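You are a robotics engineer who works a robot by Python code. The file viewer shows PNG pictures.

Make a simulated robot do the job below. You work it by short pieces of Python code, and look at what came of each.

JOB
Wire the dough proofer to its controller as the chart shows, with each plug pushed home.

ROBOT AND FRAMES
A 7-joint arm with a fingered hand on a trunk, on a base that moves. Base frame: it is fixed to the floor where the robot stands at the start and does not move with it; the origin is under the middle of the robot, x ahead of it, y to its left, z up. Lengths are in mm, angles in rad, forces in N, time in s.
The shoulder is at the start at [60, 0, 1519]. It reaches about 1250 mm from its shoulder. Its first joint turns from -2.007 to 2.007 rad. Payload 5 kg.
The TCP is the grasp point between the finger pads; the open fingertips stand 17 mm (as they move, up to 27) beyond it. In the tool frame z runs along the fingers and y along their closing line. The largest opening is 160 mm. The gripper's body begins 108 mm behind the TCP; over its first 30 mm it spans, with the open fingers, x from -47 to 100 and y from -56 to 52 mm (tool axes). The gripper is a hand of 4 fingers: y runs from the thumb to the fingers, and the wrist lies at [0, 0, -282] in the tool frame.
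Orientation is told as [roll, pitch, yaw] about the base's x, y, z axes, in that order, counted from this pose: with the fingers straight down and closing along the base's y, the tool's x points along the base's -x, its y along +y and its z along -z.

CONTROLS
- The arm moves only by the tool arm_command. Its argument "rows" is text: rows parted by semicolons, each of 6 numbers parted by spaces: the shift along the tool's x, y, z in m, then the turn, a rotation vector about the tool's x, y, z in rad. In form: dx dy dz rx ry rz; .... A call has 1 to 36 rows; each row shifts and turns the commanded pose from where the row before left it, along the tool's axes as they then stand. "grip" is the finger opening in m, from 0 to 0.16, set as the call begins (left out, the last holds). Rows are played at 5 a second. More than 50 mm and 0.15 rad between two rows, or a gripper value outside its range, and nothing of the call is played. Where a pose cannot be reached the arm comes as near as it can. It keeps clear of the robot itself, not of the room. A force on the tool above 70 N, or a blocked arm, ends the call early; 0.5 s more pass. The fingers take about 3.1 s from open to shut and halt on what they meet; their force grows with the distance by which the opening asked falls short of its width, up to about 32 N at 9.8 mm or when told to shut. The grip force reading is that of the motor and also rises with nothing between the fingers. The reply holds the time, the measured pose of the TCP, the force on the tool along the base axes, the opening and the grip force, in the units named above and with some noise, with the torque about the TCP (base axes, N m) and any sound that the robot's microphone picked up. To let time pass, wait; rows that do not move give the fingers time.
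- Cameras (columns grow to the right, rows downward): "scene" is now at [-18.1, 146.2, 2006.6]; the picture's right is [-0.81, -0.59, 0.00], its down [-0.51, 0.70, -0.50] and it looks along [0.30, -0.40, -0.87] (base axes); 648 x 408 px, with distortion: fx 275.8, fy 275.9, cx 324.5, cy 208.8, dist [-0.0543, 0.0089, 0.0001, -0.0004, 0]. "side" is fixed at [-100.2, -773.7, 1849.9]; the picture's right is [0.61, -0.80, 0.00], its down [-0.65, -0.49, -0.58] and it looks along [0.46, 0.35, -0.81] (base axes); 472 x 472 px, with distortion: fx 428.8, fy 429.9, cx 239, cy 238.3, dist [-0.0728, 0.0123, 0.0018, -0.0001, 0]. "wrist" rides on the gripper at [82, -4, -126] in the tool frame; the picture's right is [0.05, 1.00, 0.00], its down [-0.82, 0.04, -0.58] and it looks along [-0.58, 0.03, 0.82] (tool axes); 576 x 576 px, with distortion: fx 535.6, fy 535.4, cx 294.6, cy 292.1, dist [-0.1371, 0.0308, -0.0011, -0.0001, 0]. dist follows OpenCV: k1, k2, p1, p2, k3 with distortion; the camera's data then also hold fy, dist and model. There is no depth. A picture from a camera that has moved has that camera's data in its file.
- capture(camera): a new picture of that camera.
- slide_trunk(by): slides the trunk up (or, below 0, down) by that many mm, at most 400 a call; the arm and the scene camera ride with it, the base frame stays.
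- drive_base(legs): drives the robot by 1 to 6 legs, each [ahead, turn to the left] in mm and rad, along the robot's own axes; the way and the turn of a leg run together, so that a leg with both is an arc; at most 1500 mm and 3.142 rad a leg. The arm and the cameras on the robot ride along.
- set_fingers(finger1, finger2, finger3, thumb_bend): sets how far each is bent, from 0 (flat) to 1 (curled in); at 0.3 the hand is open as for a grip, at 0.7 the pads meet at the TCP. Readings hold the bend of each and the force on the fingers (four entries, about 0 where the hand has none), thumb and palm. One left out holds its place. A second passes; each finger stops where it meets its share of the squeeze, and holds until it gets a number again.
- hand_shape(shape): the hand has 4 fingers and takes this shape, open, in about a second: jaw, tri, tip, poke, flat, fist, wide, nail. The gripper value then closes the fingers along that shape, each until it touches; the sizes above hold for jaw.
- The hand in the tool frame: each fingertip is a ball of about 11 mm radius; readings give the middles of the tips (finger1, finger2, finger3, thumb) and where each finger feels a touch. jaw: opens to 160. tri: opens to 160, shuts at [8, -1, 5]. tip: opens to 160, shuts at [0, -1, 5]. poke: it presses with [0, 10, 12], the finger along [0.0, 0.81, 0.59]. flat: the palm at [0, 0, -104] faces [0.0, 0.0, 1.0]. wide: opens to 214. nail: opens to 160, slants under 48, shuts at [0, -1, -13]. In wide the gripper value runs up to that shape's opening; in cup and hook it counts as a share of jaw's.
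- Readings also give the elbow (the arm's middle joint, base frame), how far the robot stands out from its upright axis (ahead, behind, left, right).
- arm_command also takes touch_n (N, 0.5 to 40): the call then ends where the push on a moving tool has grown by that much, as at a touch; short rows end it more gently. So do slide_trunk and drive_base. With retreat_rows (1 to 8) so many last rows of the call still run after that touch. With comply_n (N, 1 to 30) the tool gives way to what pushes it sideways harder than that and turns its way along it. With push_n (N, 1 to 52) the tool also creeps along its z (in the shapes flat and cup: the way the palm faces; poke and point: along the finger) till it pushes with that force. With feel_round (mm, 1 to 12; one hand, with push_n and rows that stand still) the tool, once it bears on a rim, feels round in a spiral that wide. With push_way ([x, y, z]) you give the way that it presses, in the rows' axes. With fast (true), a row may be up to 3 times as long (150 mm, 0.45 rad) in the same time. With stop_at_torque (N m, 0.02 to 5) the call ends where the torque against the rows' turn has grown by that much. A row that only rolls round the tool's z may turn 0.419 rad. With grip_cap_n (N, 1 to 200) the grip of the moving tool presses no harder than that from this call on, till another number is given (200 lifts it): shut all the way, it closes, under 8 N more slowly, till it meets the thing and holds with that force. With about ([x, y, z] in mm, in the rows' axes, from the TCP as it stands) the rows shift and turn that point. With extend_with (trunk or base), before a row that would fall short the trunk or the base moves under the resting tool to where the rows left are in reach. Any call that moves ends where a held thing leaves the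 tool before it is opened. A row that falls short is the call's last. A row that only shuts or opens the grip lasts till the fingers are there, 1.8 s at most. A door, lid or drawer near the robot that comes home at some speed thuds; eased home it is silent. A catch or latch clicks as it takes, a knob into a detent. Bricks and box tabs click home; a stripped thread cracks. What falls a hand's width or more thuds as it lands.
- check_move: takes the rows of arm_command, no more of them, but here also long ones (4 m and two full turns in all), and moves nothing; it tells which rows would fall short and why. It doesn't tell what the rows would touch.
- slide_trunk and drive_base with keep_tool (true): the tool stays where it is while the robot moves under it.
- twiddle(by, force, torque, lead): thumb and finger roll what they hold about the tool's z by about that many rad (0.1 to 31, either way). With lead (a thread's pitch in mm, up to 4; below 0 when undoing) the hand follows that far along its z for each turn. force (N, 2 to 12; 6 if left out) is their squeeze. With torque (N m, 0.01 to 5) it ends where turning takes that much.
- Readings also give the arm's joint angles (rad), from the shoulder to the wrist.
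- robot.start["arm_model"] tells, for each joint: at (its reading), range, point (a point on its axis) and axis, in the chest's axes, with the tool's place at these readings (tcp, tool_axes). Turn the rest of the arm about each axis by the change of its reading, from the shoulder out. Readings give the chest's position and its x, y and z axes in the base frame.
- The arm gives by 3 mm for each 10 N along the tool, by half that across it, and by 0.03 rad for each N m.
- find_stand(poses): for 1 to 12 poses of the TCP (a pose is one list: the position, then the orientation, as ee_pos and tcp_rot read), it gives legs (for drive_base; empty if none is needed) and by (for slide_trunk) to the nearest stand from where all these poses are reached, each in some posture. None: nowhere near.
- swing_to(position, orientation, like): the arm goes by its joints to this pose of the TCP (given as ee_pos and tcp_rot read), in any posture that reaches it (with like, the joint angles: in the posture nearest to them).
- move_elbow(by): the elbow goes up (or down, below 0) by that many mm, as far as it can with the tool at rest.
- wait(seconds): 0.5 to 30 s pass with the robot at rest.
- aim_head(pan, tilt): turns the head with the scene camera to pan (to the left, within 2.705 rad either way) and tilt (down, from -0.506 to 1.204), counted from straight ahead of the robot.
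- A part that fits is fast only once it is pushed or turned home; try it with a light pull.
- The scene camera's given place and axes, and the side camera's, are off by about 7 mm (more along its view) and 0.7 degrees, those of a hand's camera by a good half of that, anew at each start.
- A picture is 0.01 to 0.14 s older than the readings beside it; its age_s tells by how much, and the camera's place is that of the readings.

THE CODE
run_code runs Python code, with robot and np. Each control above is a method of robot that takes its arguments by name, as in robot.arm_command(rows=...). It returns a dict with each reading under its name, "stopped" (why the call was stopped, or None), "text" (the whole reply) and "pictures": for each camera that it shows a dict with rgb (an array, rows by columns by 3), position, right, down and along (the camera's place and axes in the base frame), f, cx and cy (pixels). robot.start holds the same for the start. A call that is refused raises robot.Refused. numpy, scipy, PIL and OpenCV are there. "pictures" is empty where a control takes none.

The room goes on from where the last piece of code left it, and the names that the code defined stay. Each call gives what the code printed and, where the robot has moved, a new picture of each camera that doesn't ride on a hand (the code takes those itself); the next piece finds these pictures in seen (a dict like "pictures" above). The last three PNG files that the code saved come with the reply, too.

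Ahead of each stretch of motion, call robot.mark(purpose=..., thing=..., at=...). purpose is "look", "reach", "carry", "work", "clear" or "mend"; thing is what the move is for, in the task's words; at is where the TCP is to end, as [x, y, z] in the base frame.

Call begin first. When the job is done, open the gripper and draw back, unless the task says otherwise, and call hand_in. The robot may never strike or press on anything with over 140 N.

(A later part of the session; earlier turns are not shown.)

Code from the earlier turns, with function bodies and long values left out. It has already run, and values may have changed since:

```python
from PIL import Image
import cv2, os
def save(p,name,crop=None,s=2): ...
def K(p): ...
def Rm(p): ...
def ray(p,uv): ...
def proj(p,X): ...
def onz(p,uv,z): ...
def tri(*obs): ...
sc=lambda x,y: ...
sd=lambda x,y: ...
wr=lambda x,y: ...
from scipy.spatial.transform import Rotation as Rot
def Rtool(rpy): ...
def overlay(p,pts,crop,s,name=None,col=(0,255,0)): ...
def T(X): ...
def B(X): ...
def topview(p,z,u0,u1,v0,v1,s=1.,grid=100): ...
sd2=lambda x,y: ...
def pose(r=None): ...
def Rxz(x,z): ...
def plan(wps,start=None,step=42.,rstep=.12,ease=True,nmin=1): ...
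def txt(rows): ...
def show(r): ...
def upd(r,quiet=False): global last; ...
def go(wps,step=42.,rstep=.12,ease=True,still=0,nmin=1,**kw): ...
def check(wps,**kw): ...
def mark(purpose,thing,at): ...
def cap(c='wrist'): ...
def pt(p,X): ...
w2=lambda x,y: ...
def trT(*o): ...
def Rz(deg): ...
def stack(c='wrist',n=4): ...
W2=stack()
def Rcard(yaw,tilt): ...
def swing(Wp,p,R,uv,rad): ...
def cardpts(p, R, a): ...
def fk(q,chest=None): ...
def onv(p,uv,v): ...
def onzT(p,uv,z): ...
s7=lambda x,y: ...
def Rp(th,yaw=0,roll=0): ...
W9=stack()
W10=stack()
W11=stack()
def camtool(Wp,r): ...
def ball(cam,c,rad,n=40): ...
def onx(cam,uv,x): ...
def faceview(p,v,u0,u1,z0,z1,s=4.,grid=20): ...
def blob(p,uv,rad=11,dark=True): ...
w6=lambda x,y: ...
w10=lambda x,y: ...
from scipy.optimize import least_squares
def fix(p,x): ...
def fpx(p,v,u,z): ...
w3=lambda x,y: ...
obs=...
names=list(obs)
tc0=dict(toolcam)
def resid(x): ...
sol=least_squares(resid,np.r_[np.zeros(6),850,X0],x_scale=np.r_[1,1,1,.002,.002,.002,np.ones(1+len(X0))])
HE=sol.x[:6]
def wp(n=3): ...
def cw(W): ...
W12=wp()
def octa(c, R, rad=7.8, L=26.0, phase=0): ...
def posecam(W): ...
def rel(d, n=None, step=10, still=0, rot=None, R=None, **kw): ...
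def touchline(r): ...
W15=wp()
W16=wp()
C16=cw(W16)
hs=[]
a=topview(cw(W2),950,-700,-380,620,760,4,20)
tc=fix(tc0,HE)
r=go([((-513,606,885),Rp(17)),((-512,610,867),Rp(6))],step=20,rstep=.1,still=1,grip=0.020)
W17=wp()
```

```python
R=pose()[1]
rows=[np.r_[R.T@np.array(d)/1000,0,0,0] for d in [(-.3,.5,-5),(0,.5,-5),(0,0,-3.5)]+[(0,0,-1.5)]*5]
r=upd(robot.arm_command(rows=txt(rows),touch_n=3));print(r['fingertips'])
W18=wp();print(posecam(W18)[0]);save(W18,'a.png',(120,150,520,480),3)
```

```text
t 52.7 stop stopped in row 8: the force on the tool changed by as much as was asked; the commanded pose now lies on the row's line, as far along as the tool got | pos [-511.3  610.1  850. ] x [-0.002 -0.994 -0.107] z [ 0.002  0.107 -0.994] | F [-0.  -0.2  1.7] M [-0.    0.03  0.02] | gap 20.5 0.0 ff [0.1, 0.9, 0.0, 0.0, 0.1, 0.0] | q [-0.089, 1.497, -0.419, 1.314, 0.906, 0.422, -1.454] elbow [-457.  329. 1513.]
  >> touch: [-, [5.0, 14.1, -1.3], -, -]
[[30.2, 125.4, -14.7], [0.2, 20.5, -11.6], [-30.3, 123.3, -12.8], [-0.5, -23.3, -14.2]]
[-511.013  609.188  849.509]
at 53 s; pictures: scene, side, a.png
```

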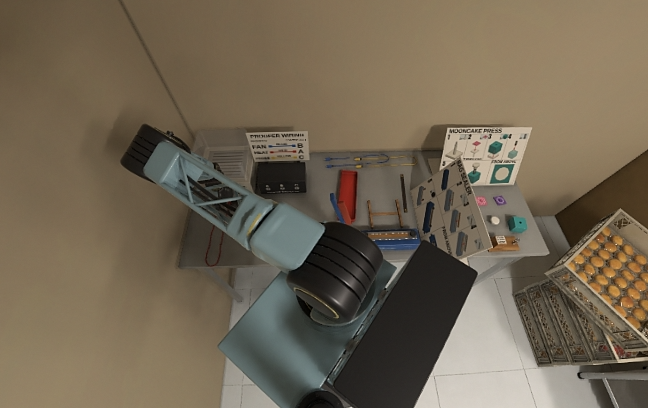

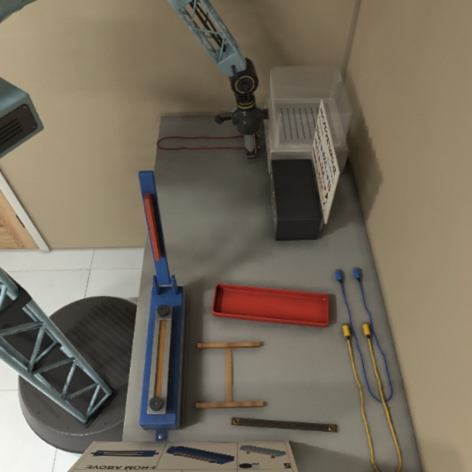

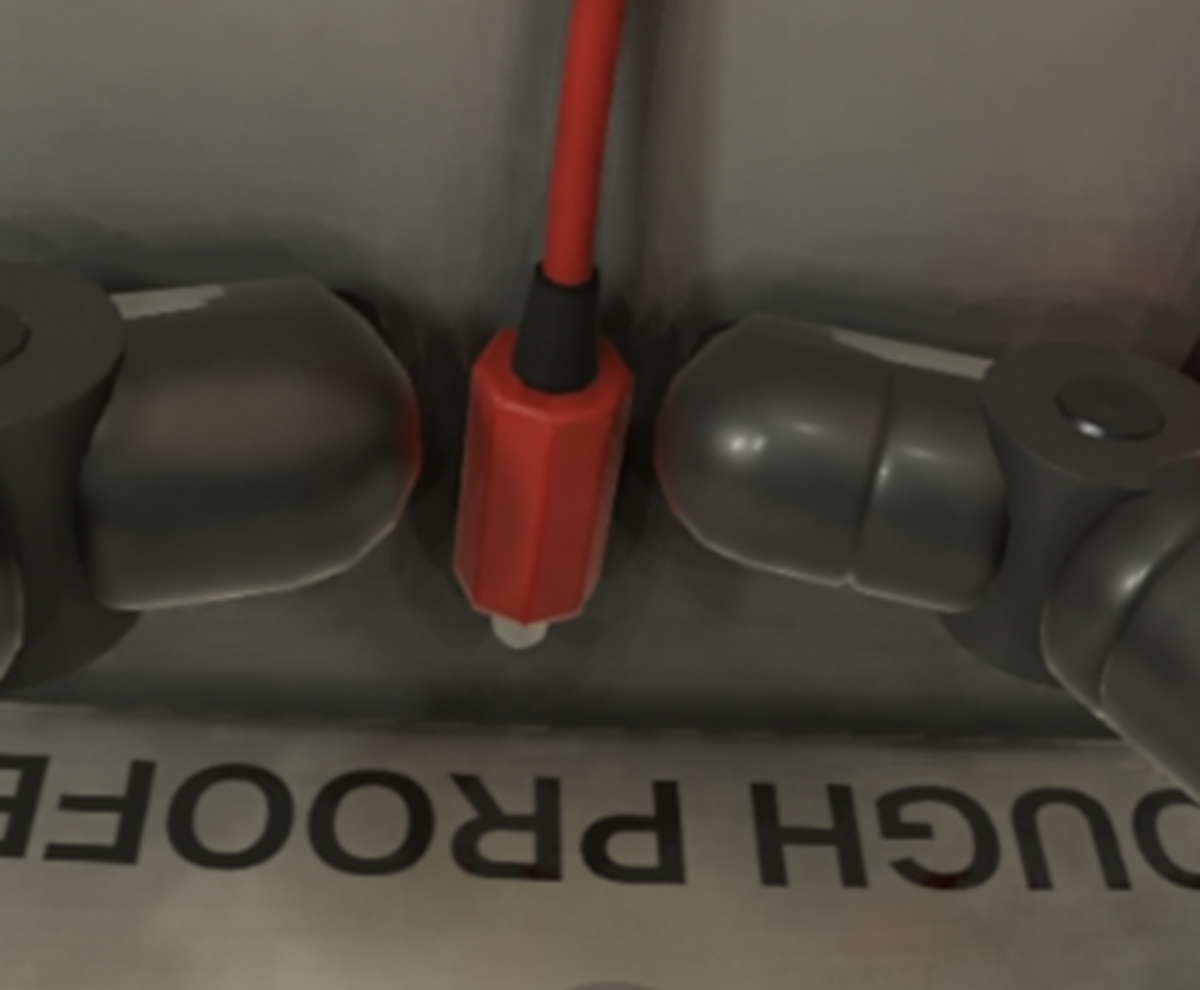

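```python
c3=lambda x,y:(120+(x+.5)/3-.5,150+(y+.5)/3-.5)
tc=fix(tc0,HE)
def intool_plane(uv,R,h):
    # point on ray (tool frame) whose table height relative to TCP is h
    o,d=ray(tc,uv);n=R[2];return o+d*(h-n@o)/(n@d)
p,R=pose()
a=intool_plane(c3(553,372),R,7);b=intool_plane(c3(528,622),R,14);print(a,R@a,b,R@b)
r=upd(robot.arm_command(rows='-0.001 0 0 0 0 0; 0 0 0 0 0 0; 0 0 0 0 0 0; 0 0 0 0 0 0; 0 0 0 0 0 0',grip=0.0,grip_cap_n=5,push_n=3));print(r['fingertips'])
W19=wp();print(posecam(W19)[0]);save(W19,'a.png',(120,150,520,480),3)
```

```text
[ 3.977  1.716 -7.471] [-1.739 -4.749  7.   ] [-21.235   0.944 -11.802] [-0.935 19.855 14.   ]
t 54.6 stop None | pos [-515.5  611.6  851.3] x [ 0.    -0.994 -0.11 ] z [-0.016  0.11  -0.994] | F [-3.3 -0.8  5.8] M [-0.01  0.66  0.05] | gap 8.0 5.4 ff [3.2, 3.9, 2.9, 0.0, 3.9, 0.1] | q [-0.073, 1.491, -0.398, 1.318, 0.913, 0.407, -1.478] elbow [-450.  334. 1517.]
  >> touch: [[31.2, 116.8, -0.6], [1.2, 6.4, -8.7], [-28.5, 109.1, 6.1], [-0.2, -6.9, -9.7]]
[[30.1, 117.8, -9.3], [0.6, 14.3, -12.0], [-29.8, 109.5, -2.8], [0.5, -18.2, -13.7]]
[-514.034  612.902  850.789]
at 55 s; pictures: scene, side, a.png
```

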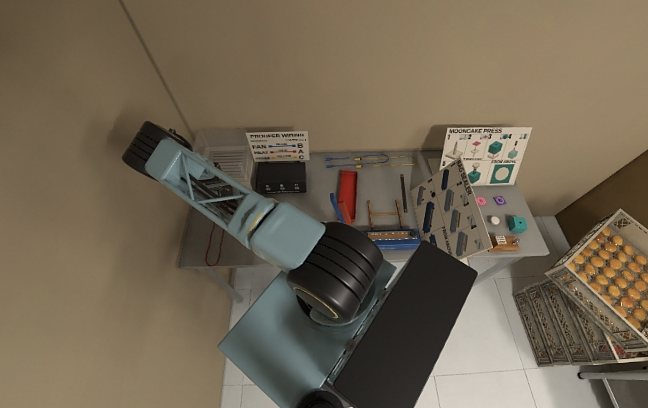

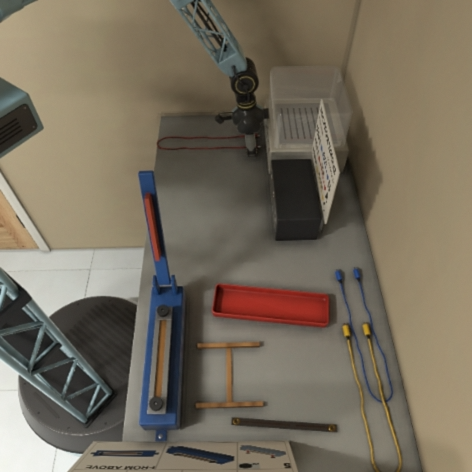

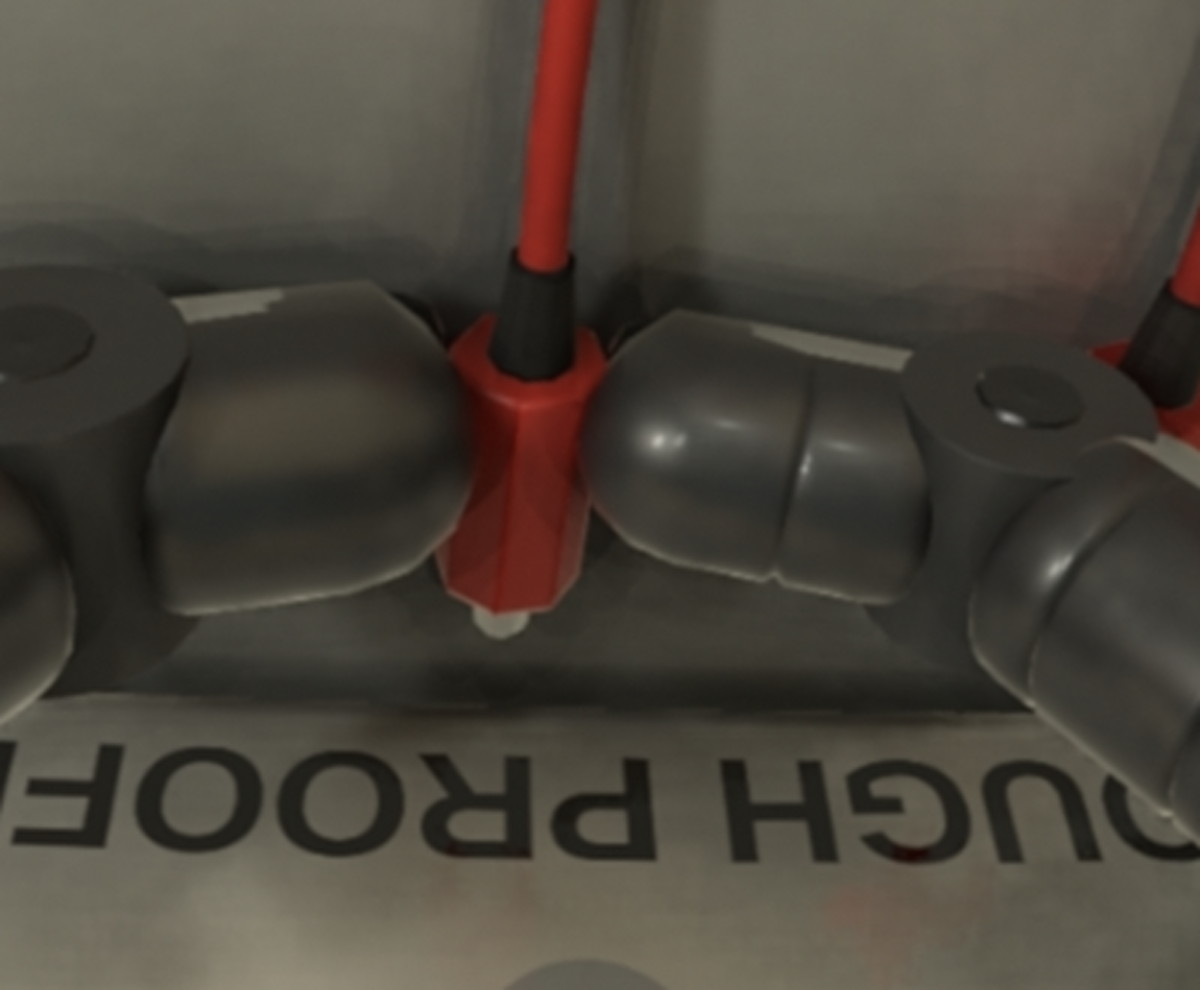

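```python
mark('carry','red lead, first plug to socket A',(-313,638,888))
r=rel((0,-2,16),n=2);print(r['fingertips'],r['bend'])
W20=wp();print(posecam(W20)[0]);save(W20,'a.png',(120,150,520,480),3)
```

```text
t 55.5 stop None | pos [-511.2  611.1  864.5] x [-0.001 -0.994 -0.108] z [-0.003  0.108 -0.994] | F [-0.6 -0.1 -0.7] M [-0.01 -0.01  0.01] | gap 8.0 5.1 ff [0.1, 3.8, 0.0, 0.0, 4.0, 0.1] | q [-0.086, 1.464, -0.41, 1.347, 0.899, 0.415, -1.468] elbow [-451.  329. 1529.]
  >> touch: [-, [0.2, 5.5, -9.1], -, [-0.1, -6.2, -10.2]]
[[29.4, 103.9, -0.3], [0.6, 14.3, -12.0], [-30.3, 101.4, 2.5], [0.5, -18.2, -13.7]] [0.2, 0.73, 0.22, 0.59]
[-509.984  609.716  863.321]
at 55 s; pictures: scene, side, a.png
```

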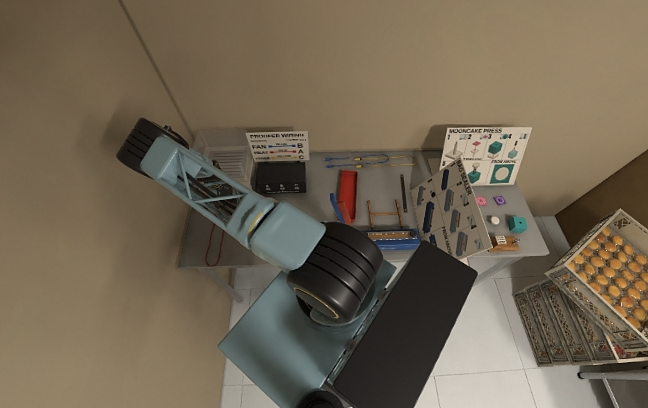

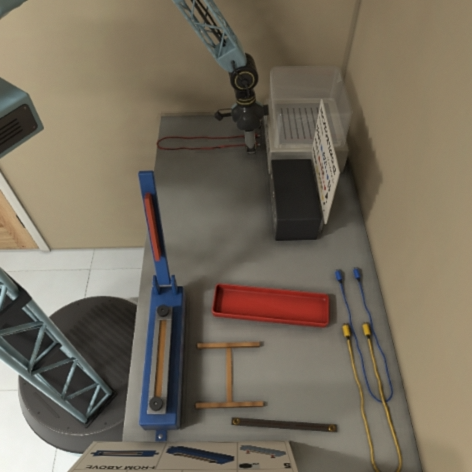

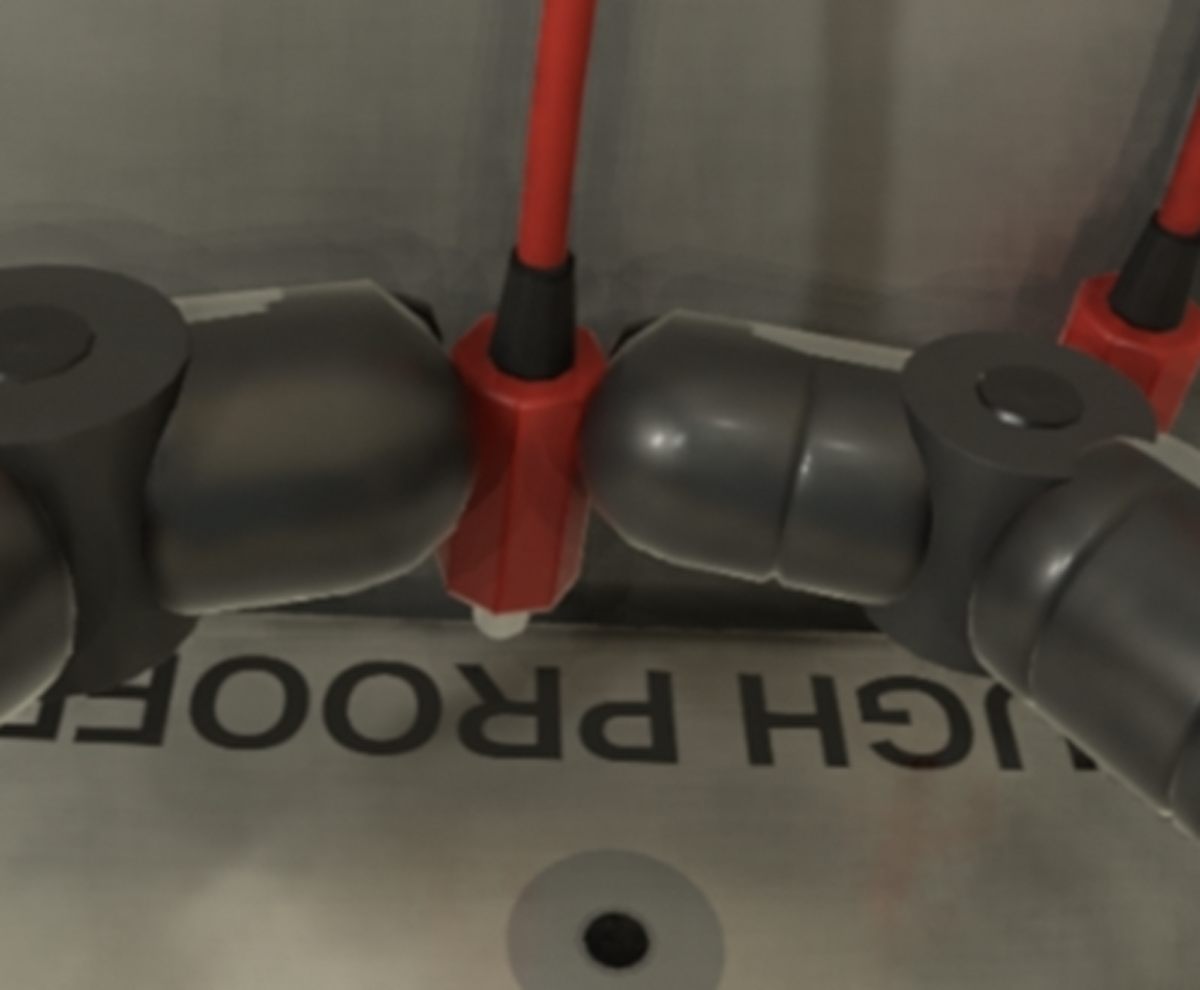

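```python
r=rel((15,-8,24),n=3,grip_cap_n=12);print(r['fingertips'],r['bend'])
W21=wp();print(posecam(W21)[0]);save(W21,'a.png',(120,150,520,480),3)
```

```text
t 56.7 stop None | pos [-496.2  603.3  888.4] x [ 0.003 -0.995 -0.103] z [ 0.003  0.103 -0.995] | F [ 0.7 -0.3 -0.1] M [-0.01 -0.01  0.  ] | gap 6.2 11.8 ff [0.0, 9.8, 0.1, 0.1, 10.0, 0.1] | q [-0.077, 1.403, -0.393, 1.431, 0.888, 0.394, -1.497] elbow [-452.  332. 1560.]
  >> touch: [-, [1.1, 6.3, -10.3], -, [-0.1, -7.4, -10.8]]
[[30.4, 95.6, 3.7], [0.1, 13.2, -11.9], [-30.4, 95.2, 4.0], [-0.2, -16.5, -14.2]] [0.26, 0.73, 0.26, 0.59]
[-496.853  602.218  887.436]
at 57 s; pictures: scene, side, a.png
```

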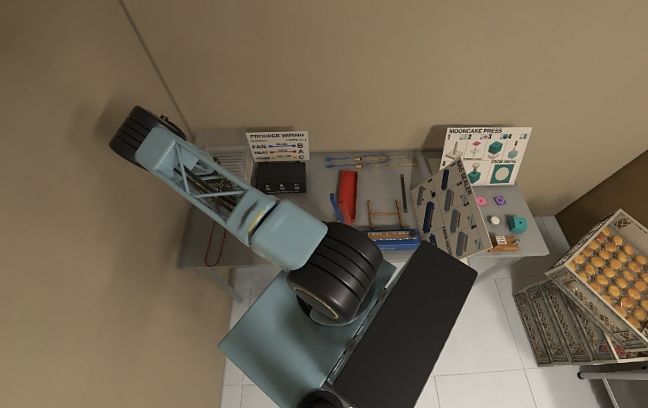

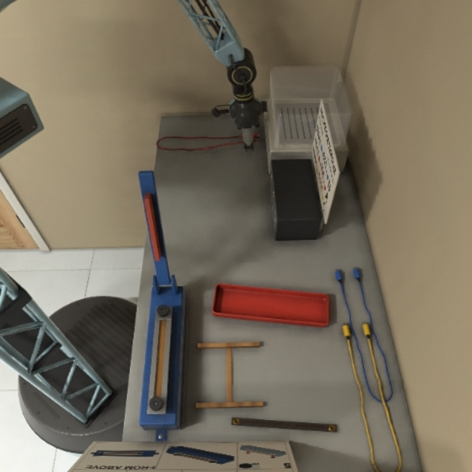

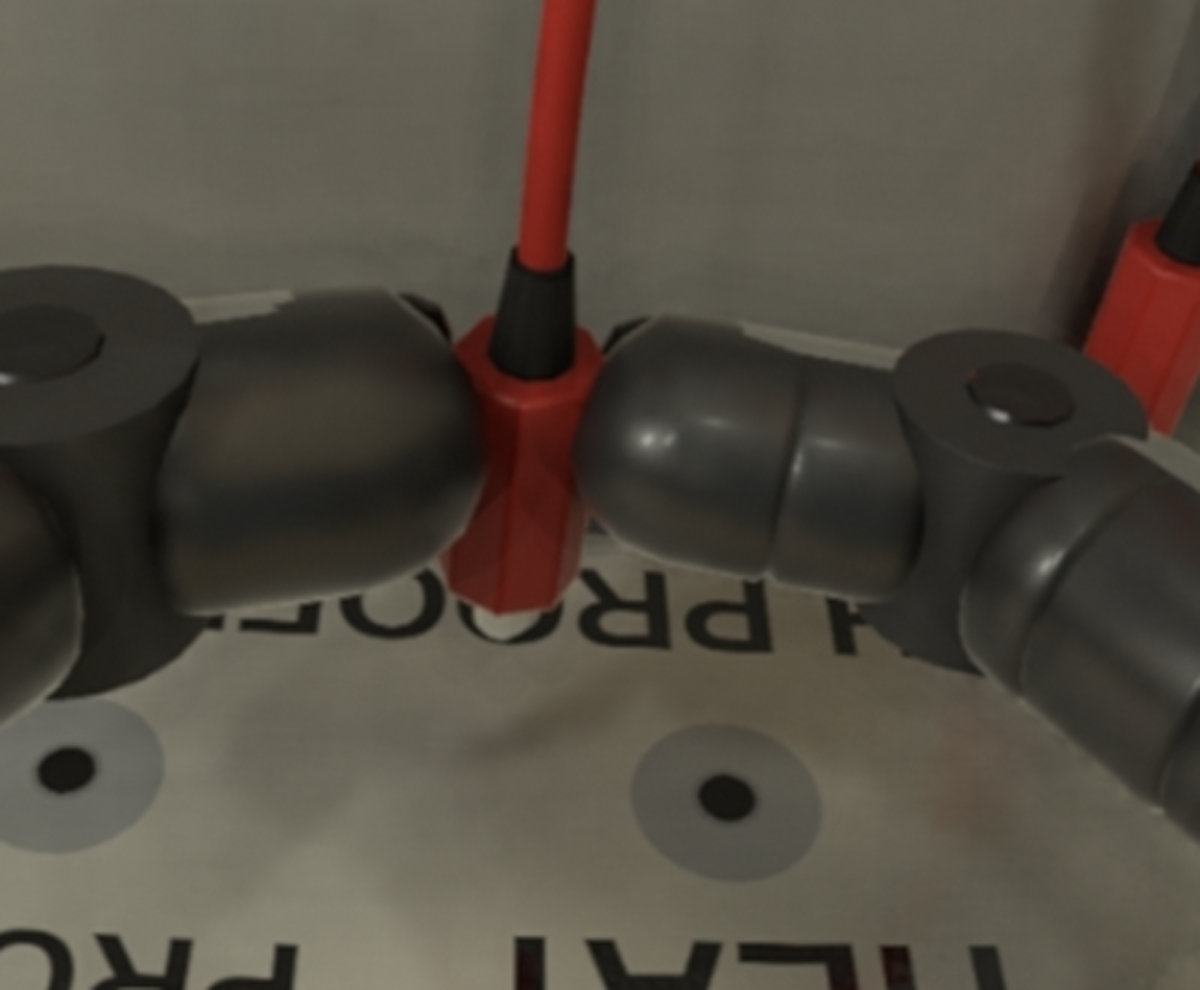

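```python
r=upd(robot.set_fingers(finger1=0.0,finger3=0.0));print(r['fingertips'],r['bend'])
W22=wp();print(posecam(W22)[0]);save(W22,'a.png',(120,150,520,480),3)
```

```text
t 57.7 stop None | pos [-496.6  603.   888.1] x [ 0.002 -0.995 -0.102] z [ 0.003  0.102 -0.995] | F [ 0.2 -0.   0.1] M [-0.01 -0.    0.  ] | gap 119.9 9.5 ff [0.1, 9.8, 0.0, 0.0, 10.0, 0.0] | q [-0.079, 1.405, -0.394, 1.428, 0.888, 0.398, -1.496] elbow [-449.  334. 1557.]
  >> touch: [-, [-0.2, 6.0, -10.0], -, [0.4, -7.2, -10.1]]
[[29.2, 114.6, -6.5], [0.1, 13.2, -11.9], [-30.4, 114.9, -6.6], [-0.2, -16.5, -14.2]] [0.11, 0.73, 0.11, 0.59]
[-497.235  601.984  886.998]
at 58 s; pictures: scene, side, a.png
```

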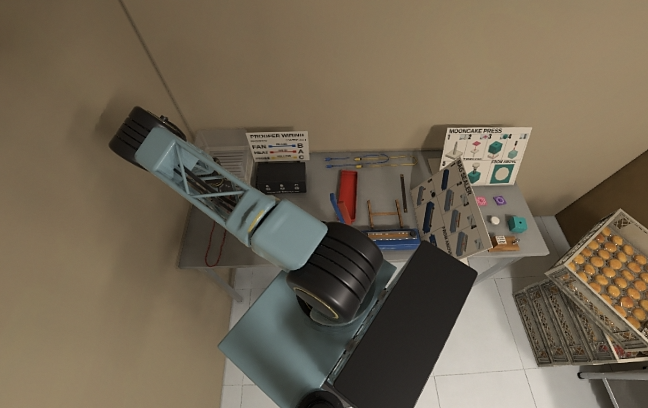

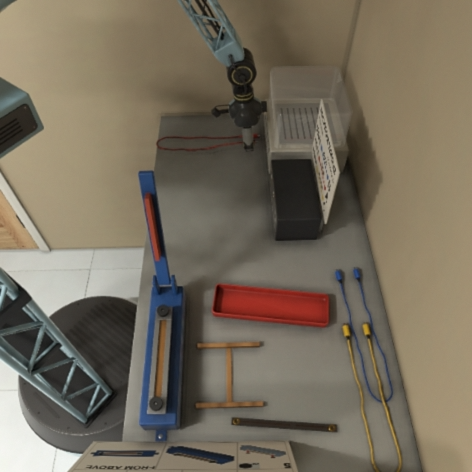

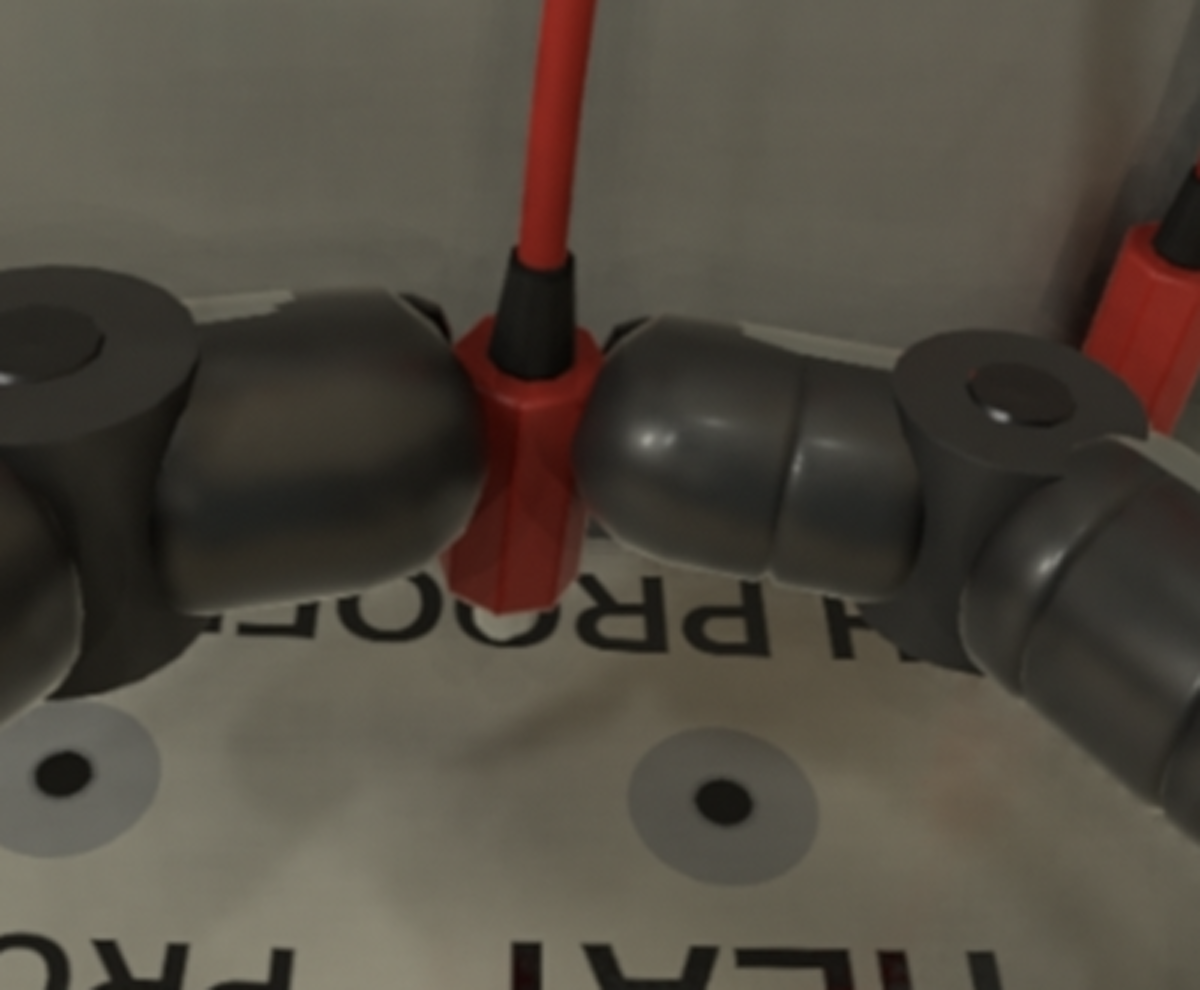

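```python
def sobs(W,guess,rad=12):
    return (W,blob(W,pt(cw(W),guess),rad=rad)[0],.4)
H0=np.array([-522.5,659,894]);Pb0=np.array([-446.5,659,894])
obs['HEAT']=[sobs(W,H0) for W in(W11,W12,W15,W16,W17,W20,W21,W22)]
obs['PROBE']=[(W,blob(W,c3(*q),rad=13)[0],.4) for W,q in((W21,(66,769)),(W22,(63,774)))]
for n,q in(('A',(656,406)),('B',(363,393)),('C',(78,383))):
    obs[n]=[(W10,blob(W10,w2(*q))[0],.4),(W9,blob(W9,np.array(w2(*q))-[1.3,.5])[0],.4)]
guess={n:sol.x[7+3*i:10+3*i] for i,n in enumerate(names)}
guess.update(HEAT=H0,PROBE=Pb0,A=np.array([-316,659,894.]),B=np.array([-246,659,894.]),C=np.array([-176,659,894.]))
def runBA(extra=None):
    global HE,PX,tc
    nm=list(obs);Ws=[]
    for n in nm:
        for W,_,_ in obs[n]:
            if not any(W is k for k in Ws): Ws.append(W)
    idx=lambda W:[i for i,k in enumerate(Ws) if k is W][0]
    O={n:[(idx(W),np.array(uv),s) for W,uv,s in obs[n]] for n in nm}
    n0=6+3*len(nm)
    def res(x):
        P_={n:x[6+3*i:9+3*i] for i,n in enumerate(nm)};dW=x[n0:].reshape(-1,6)
        cams=[fix(W,x[:6]+dW[i]) for i,W in enumerate(Ws)]
        e=[x[:3]/3,x[3:6]/.007,dW[:,:3]/.6,dW[:,3:]/.0015]
        for n in nm:
            for i,uv,s in O[n]: e.append((pt(cams[i],P_[n])-uv)/s)
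        zt=850
        e.append([(P_['corner'][2]-zt+2)/3,(P_['cardBL'][2]-zt-2)/2]+[(P_[k][2]-zt-7)/.6 for k in('rearR','rearL')]+[(P_[k][2]-zt-7)/1 for k in('relR','relL')])
        e.append([(P_[k][1]-P_['HEAT'][1])/.7 for k in('R','PROBE','FAN') if k in P_]+[(P_[k][2]-P_['HEAT'][2])/.3 for k in('PROBE','FAN') if k in P_])
        e.append([(P_['A'][1]-P_['HEAT'][1])/3,(P_['A'][2]-P_['HEAT'][2])/1.5]+[(P_[k][1]-P_['A'][1])/.7 for k in'BC']+[(P_[k][2]-P_['A'][2])/.3 for k in'BC'])
        t=fix(tc0,x[:6])
        e.append((proj(t,(0.2,29.6,6.2))-w3(897,251))/2.5);e.append((proj(t,(-30,-24.6,-51.5))-w3(260,944))/2.5)
        if extra: e.append(extra(x[:6],P_))
        return np.concatenate([np.ravel(a) for a in e])
    x0=np.r_[HE,np.concatenate([guess[n] for n in nm]),np.zeros(6*len(Ws))]
    sc_=np.r_[1,1,1,.002,.002,.002,np.ones(3*len(nm)),np.tile([1,1,1,.002,.002,.002],len(Ws))]
    s=least_squares(res,x0,x_scale=sc_);sdv=np.sqrt(np.diag(np.linalg.inv(s.jac.T@s.jac)))
    HE=s.x[:6];tc=fix(tc0,HE);PX={n:s.x[6+3*i:9+3*i] for i,n in enumerate(nm)};guess.update(PX)
    print('HE',HE[:3],np.degrees(HE[3:]),sdv[:3],'cost',round(s.cost,1),len(s.fun)-len(x0))
    for i,n in enumerate(nm):
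        if n in('HEAT','PROBE','FAN','A','B','C'): print(n,PX[n],sdv[6+3*i:9+3*i])
runBA()
# plug shape from the picture in which it lay on the table, and pose in the hand
def plugpts(x,L=25.5,rad=7.0):
    # x: rear centre (3), pitch, yaw, roll phase ; tool frame
    a=np.array([-np.cos(x[3])*np.cos(x[4]),np.sin(x[4]),np.sin(x[3])*np.cos(x[4])])
    s=np.cross(a,[0,0,-1.]);s/=np.linalg.norm(s);up=np.cross(s,a)
    t=np.radians([-90,-45,0,45,90])+x[5];ring=np.outer(np.sin(t),s)*rad+np.outer(np.cos(t),up)*rad
    return x[:3]+ring,x[:3]+ring+a*L,a,s,up
save(W18,'a.png',(260,225,345,375),8);save(W22,'b.png',(260,225,345,375),8)
Image.fromarray(np.hstack([np.array(Image.open('a.png')),np.array(Image.open('b.png'))])).save('a.png');os.remove('b.png')
```

```text
HE [-1.578 -0.106  2.103] [ 0.139 -0.475 -0.008] [0.585 0.627 0.804] cost 8.9 47
HEAT [-522.43   658.794  894.39 ] [0.538 1.002 0.647]
PROBE [-447.59   658.754  894.38 ] [0.601 1.101 0.694]
A [-316.691  658.309  894.188] [0.697 2.328 1.279]
B [-246.619  658.228  894.16 ] [0.875 2.385 1.301]
C [-176.76   658.069  894.106] [1.466 2.412 1.303]
at 58 s; pictures: a.png
```

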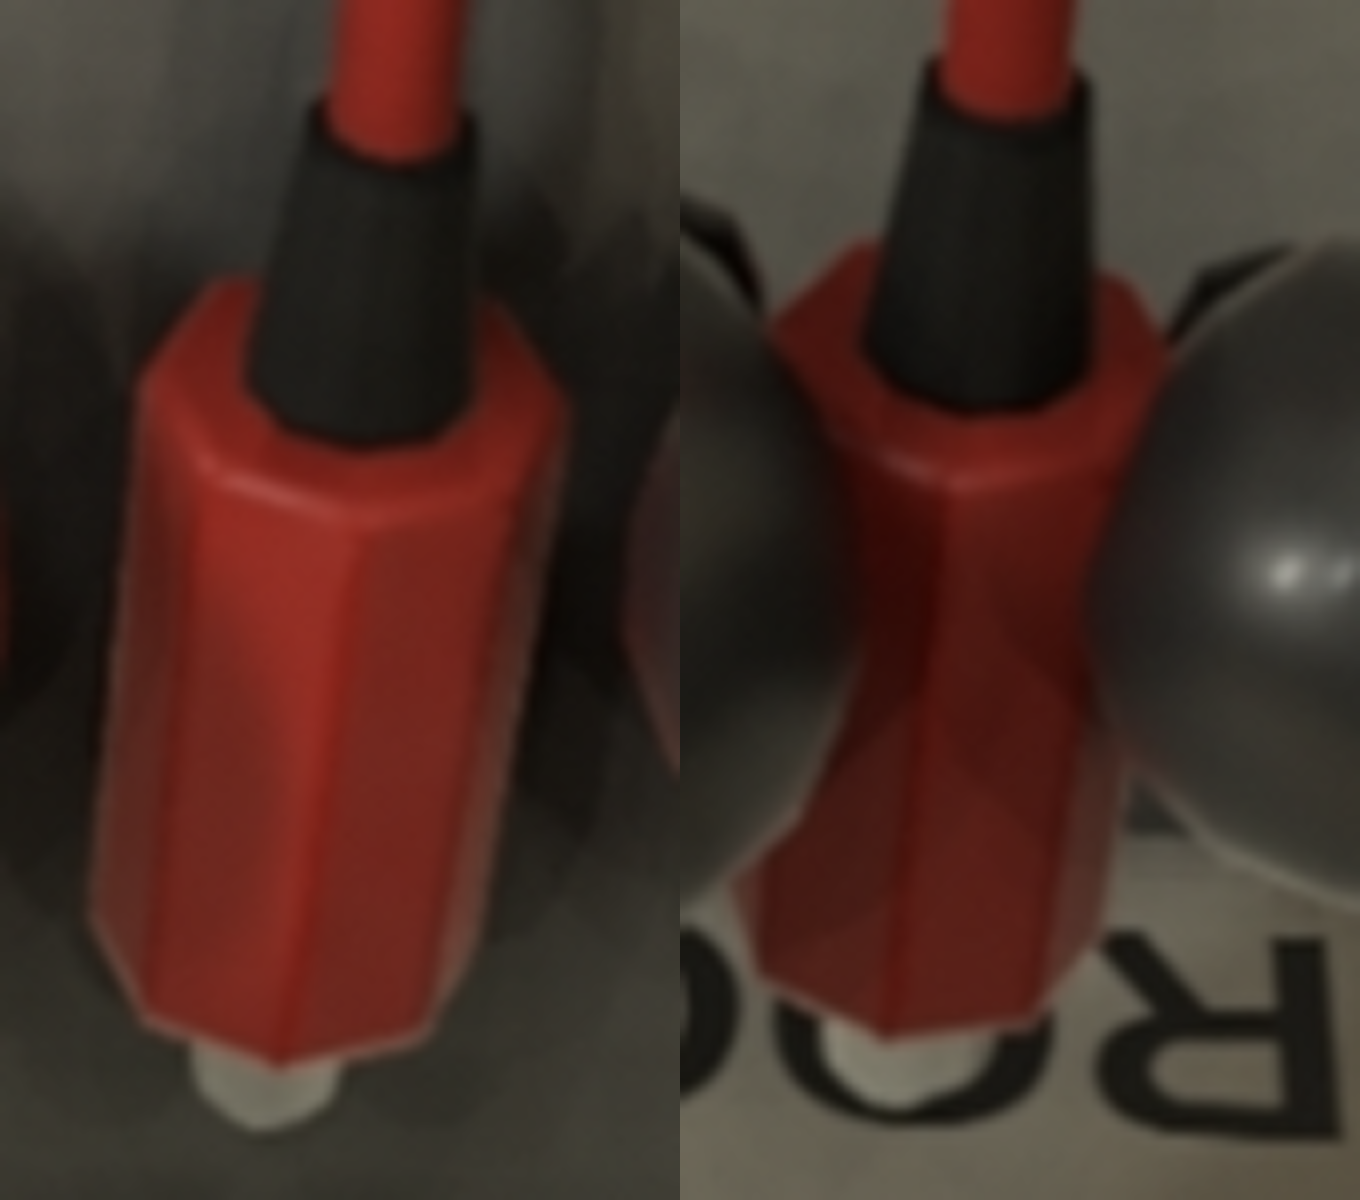

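```python
c8=lambda x,y:(260+(x+.5)/8-.5,225+(y+.5)/8-.5)
rear=[(136,392),(200,465),(360,528),(520,487),(572,405)];front=[(90,912),(143,1016),(283,1070),(430,1034),(478,945)]
R18=pose(W18['r'])[1]
def r1(x):
    a,b,ax,s,up=plugpts(x[:6],x[6],x[7]);sg=1 if s[1]>0 else -1
    e=[(proj(tc,a[::sg])-[c8(*q) for q in rear]).ravel()/.7,(proj(tc,b[::sg])-[c8(*q) for q in front]).ravel()/.5,[(R18[2]@x[:3]+849.8-850-x[7]*.97)/.3,R18[2]@ax/.005]]
    e.append((proj(tc,x[:3]+ax*(x[6]+x[8])+up*2.4)-c8(262,1131))/.7)
    return np.concatenate(e)
s=least_squares(r1,[4,1,-7.5,.1,0,0,25.5,7,10]);print(s.x,s.cost)
PL,PR,PIN=s.x[6:9]
def fitplug(front,rear=None,x0=None,zprior=(-7.3,.6),extra=None):
    # front/rear: dict vertex index(0..4, left to right in picture)-> pixel
    def r2(x):
        a,b,ax,s,up=plugpts(x,PL,PR);sg=1 if s[1]>0 else -1;a=a[::sg];b=b[::sg]
        e=[(proj(tc,b[i])-q)/.5 for i,q in front.items()]+[(proj(tc,a[i])-q)/.7 for i,q in (rear or {}).items()]
        c=x[:3]+ax*(x[0]/-ax[0]);e.append([(c[2]-zprior[0])/zprior[1]])
        if extra: e.append(extra(x,ax,s,up))
        return np.concatenate([np.ravel(k) for k in e])
    s=least_squares(r2,x0 if x0 is not None else [5,-1.5,-7.5,.1,0,0]);x=s.x;ax=plugpts(x)[2]
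    print('rear',x[:3],'pitch/yaw/roll',np.degrees(x[3:]),'tip',x[:3]+ax*(PL+PIN),'cost',round(s.cost,1),'sd',np.sqrt(np.diag(np.linalg.inv(s.jac.T@s.jac))))
    return x,ax
h=lambda x,y:c8(x-680,y)
xp,axp=fitplug({1:h(760,978),2:h(885,1043),3:h(1038,1020),4:h(1098,940)},{2:h(950,492),0:h(768,335)})
```

```text
[ 4.514  1.808 -7.602  0.103 -0.036 -0.006 25.537  7.085  8.719] 15.193536003328797
rear [ 5.059 -0.043 -6.959] pitch/yaw/roll [ 5.591 -2.194  6.949] tip [-29.008  -1.354  -3.623] cost 8.0 sd [0.444 0.126 0.608 0.009 0.006 0.015]
at 58 s; pictures: none, as the robot has not moved
```

```python
def Rins(pitch,yaw,roll):
    # hand orientation whose tool direction (pitch,yaw) lies along the socket axis +V
    p_,y_=np.radians([pitch,yaw]);a=np.array([-np.cos(p_)*np.cos(y_),np.sin(y_),np.sin(p_)*np.cos(y_)])
    dn=np.array([0,0,1.]);dn-=a*(a@dn);dn/=np.linalg.norm(dn)
    M=np.array([np.cross(a,-dn),a,-dn])   # rows: table axes in tool coordinates
    return Rot.from_euler('y',roll,degrees=True).as_matrix()@M
tip=xp[:3]+axp*(PL+PIN)
Ri=Rins(5.6,-11,8);print(Ri,np.linalg.det(Ri),Ri@axp)
def leads(Ri,tip):
    for P_ in[(-30,126.7,-16),(-30,105,-37),(-30,85,-56),(-30,65,-75),(-30,35,-103),(-36.5,0,-108),(-36.5,-30,-108),(0,-39,-20)]:
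        q=Ri@(np.array(P_)-tip);print(P_,'side %.0f  lead beyond body front %.1f height %.0f'%(q[0],q[1]+10.5+PIN,q[2]))
leads(Ri,tip)
tgt=PX['A']+[0,-8,0]-Ri@tip
mark('carry','red lead, first plug to socket A',PX['A']+[0,PIN,0]-Ri@tip)
r=go([((-400,600,895),Rins(5.6,-7,5)),(tgt+[0,-10,1],Ri),(tgt,Ri)],step=26,still=1);print(r['fingertips'])
W23=wp();print(posecam(W23)[0],tgt);save(W23,'a.png',(120,150,520,480),3)
```

```text
[[ 0.177 -0.974 -0.139]
 [-0.977 -0.191  0.096]
 [-0.12   0.118 -0.986]] 0.9999999999999998 [-0.152  0.988  0.019]
(-30, 126.7, -16) side -123  lead beyond body front -5.4 height 27
(-30, 105, -37) side -99  lead beyond body front -3.3 height 46
(-30, 85, -56) side -77  lead beyond body front -1.3 height 62
(-30, 65, -75) side -55  lead beyond body front 0.7 height 78
(-30, 35, -103) side -22  lead beyond body front 3.7 height 102
(-36.5, 0, -108) side 12  lead beyond body front 16.3 height 104
(-36.5, -30, -108) side 41  lead beyond body front 22.0 height 100
(0, -39, -20) side 44  lead beyond body front -3.5 height 8
t 60.1 stop None | pos [-313.9  620.4  887.7] x [ 0.174 -0.977 -0.122] z [-0.146  0.097 -0.985] | F [ 1.2  0.3 -0.7] M [0.01 0.   0.01] | gap 121.3 10.0 ff [0.1, 9.7, 0.1, 0.0, 9.6, 0.0] | q [0.604, 1.293, 0.113, 1.71, 0.67, 0.0, -2.108] elbow [-193.  507. 1612.]
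  >> touch: [-, [0.6, 5.6, -10.0], -, [0.0, -6.5, -11.4]]
[[30.4, 116.6, -8.2], [0.1, 13.2, -11.9], [-29.8, 115.8, -8.3], [-0.2, -16.5, -14.2]]
[-311.66   620.655  885.893] [-313.386  622.059  887.302]
at 60 s; pictures: scene, side, a.png
```

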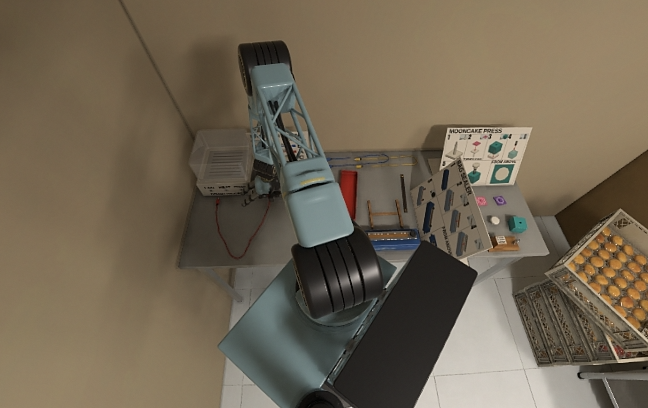

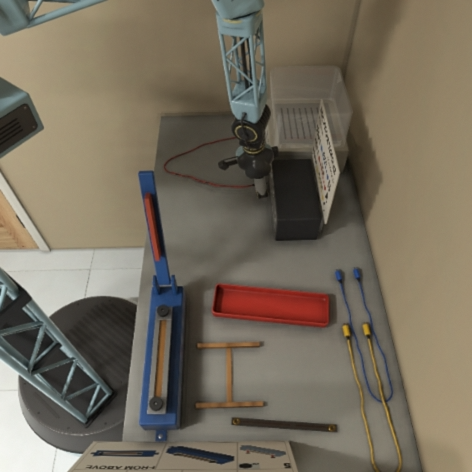

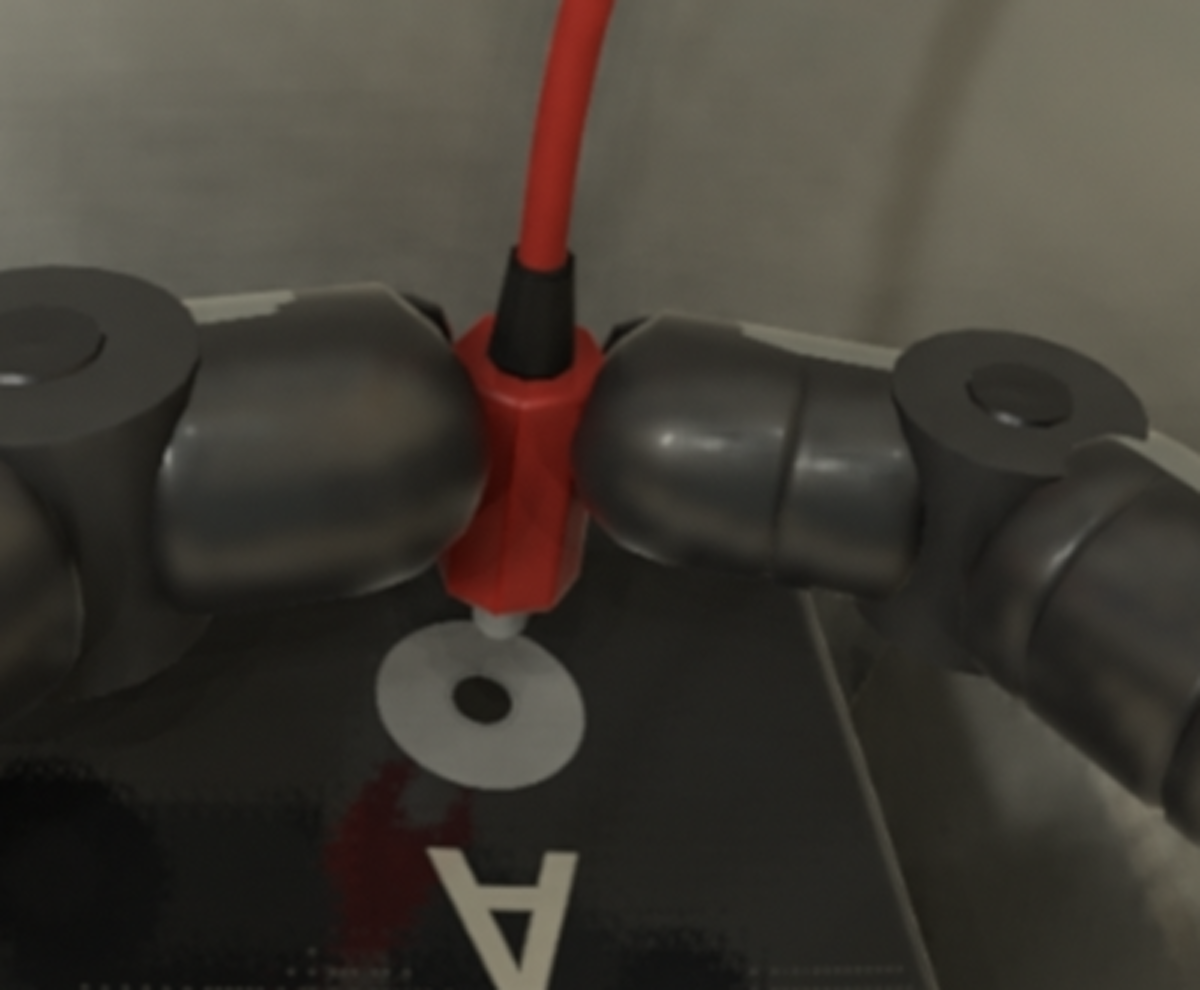

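```python
from scipy.ndimage import map_coordinates,gaussian_filter
def ringfit(cam,c,angs=None,r0=11.,dr=2.5,show_=False):
    # cam: corrected camera in base frame; c: guess (table frame); fits circle in plane v=c[1]
    g=cv2.cvtColor(np.asarray(cam['rgb']),cv2.COLOR_RGB2GRAY).astype(float);g=gaussian_filter(g,.6)
    c=np.array(c,float);angs=np.radians(np.arange(0,360,6) if angs is None else angs)
    for it in range(3):
        rr=np.arange(r0-dr,r0+dr,.05);E=[]
        for a in angs:
            P_=c+np.outer(rr,[np.cos(a),0,np.sin(a)]);uv=pt(cam,P_)
            pr=map_coordinates(g,[uv[:,1],uv[:,0]],order=3,prefilter=False,mode='nearest');d=np.abs(np.gradient(gaussian_filter(pr,4)))
            k=np.argmax(d)
            if 5<k<len(rr)-6:
                w_=np.clip(d-.5*d[k],0,None)*(np.abs(rr-rr[k])<.8);E.append(c+(w_@rr/w_.sum())*np.array([np.cos(a),0,np.sin(a)]))
        E=np.array(E)
        s=least_squares(lambda x:np.hypot(E[:,0]-x[0],E[:,2]-x[1])-x[2],[c[0],c[2],r0],loss='cauchy',f_scale=.1)
        c=np.array([s.x[0],c[1],s.x[1]]);r0=s.x[2];dr=1.5
    return c,r0,float(np.median(np.abs(s.fun)))
for n in 'ABC': print(n,ringfit(cw(W9),PX[n]))
for W in(W11,W16,W21,W22): print('HEAT',ringfit(cw(W),PX['HEAT']))
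C=cw(W23);g0=onv(C,c3(482,699),658.3)
print('A now',g0,ringfit(C,g0,np.arange(-50,231,6)),'hole',ringfit(C,g0,None,3,1.2))
```

```text
A (array([-316.077,  658.309,  894.132]), np.float64(11.159554963476014), 0.045123460936508764)
B (array([-246.099,  658.228,  894.044]), np.float64(11.0600560543105), 0.01778522382898906)
C (array([-176.198,  658.069,  894.001]), np.float64(11.099086707899984), 0.03230626973503359)
HEAT (array([-523.125,  658.794,  893.941]), np.float64(10.993391109143744), 0.023170415280548085)
HEAT (array([-522.285,  658.794,  893.995]), np.float64(11.043334056149325), 0.016442387631358635)
HEAT (array([-522.767,  658.794,  894.393]), np.float64(10.946301981204812), 0.01993183322568992)
HEAT (array([-522.798,  658.794,  894.337]), np.float64(10.94890159035671), 0.018469123486497985)
A now [-314.968  658.3    895.135] (array([-314.84 ,  658.3  ,  895.382]), np.float64(11.034447033605586), 0.03220866671995637) hole (array([-314.939,  658.3  ,  895.19 ]), np.float64(3.132234989051167), 0.020014911203114272)
at 60 s; pictures: none, as the robot has not moved
```

```python
def socket_offset(W,name,tip,angs=np.arange(-50,231,6),px=None):
    C=cw(W);p,R=posecam(W)
    g0=onv(C,px,PX[name][1]) if px is not None else PX[name]
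    c,r_,e=ringfit(C,g0,angs);o=T(C['position'])
    c2=o+(c-o)*11.0/r_
    t=p+R@tip
    print('socket',c2,'ring',round(r_,3),'tip',t,'offset',c2-t,'(plane-based',c-t,')')
    return c2-t
d=socket_offset(W23,'A',tip,px=c3(482,699))
```

```text
socket [-314.713  657.901  895.7  ] ring 11.035 tip [-314.883  648.908  892.803] offset [0.17  8.994 2.897] (plane-based [0.04  9.401 2.571] )
at 60 s; pictures: none, as the robot has not moved
```

```python
def steps(ds,still=0,R=None,**kw):
    R=pose()[1] if R is None else R
    rows=[np.r_[R.T@np.array(d,float)/1000,0,0,0] for d in ds]+[np.zeros(6)]*still
    return upd(robot.arm_command(rows=txt(rows),**kw))
mark('work','red plug into socket A',PX['A']+[0,PIN,0]-Ri@tip)
r=steps([(0.1,2,1.6),(0,2,.6),(0,2,0),(0,1.5,0),(0,1.2,0),(0,1.2,0),(-.1,1.2,0),(-.1,1.2,0)],touch_n=2.5)
W24=wp();print(posecam(W24)[0]);save(W24,'a.png',(230,230,350,410),6)
try: socket_offset(W24,'A',tip,np.arange(-30,211,6),px=pt(cw(W24),np.array([-315.5,658,895])))
except Exception as e: print(e)
```

```text
t 62.2 stop None | pos [-313.9  633.4  889.2] x [ 0.174 -0.977 -0.122] z [-0.146  0.097 -0.985] | F [-0.2 -1.2  0.3] M [ 0.01 -0.01  0.03] | gap 121.2 9.1 ff [0.1, 9.4, 0.0, 0.0, 8.8, 0.0] | q [0.592, 1.293, 0.091, 1.682, 0.67, 0.033, -2.098] elbow [-201.  503. 1611.]
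  >> touch: [-, [0.4, 5.0, -10.4], -, [1.2, -6.3, -9.6]]
[-314.319  631.666  887.833]
socket [-317.406  656.432  895.744] ring 11.18 tip [-317.537  659.924  894.723] offset [ 0.13  -3.491  1.02 ] (plane-based [-0.535 -1.614 -0.675] )
at 62 s; pictures: scene, side, a.png
```

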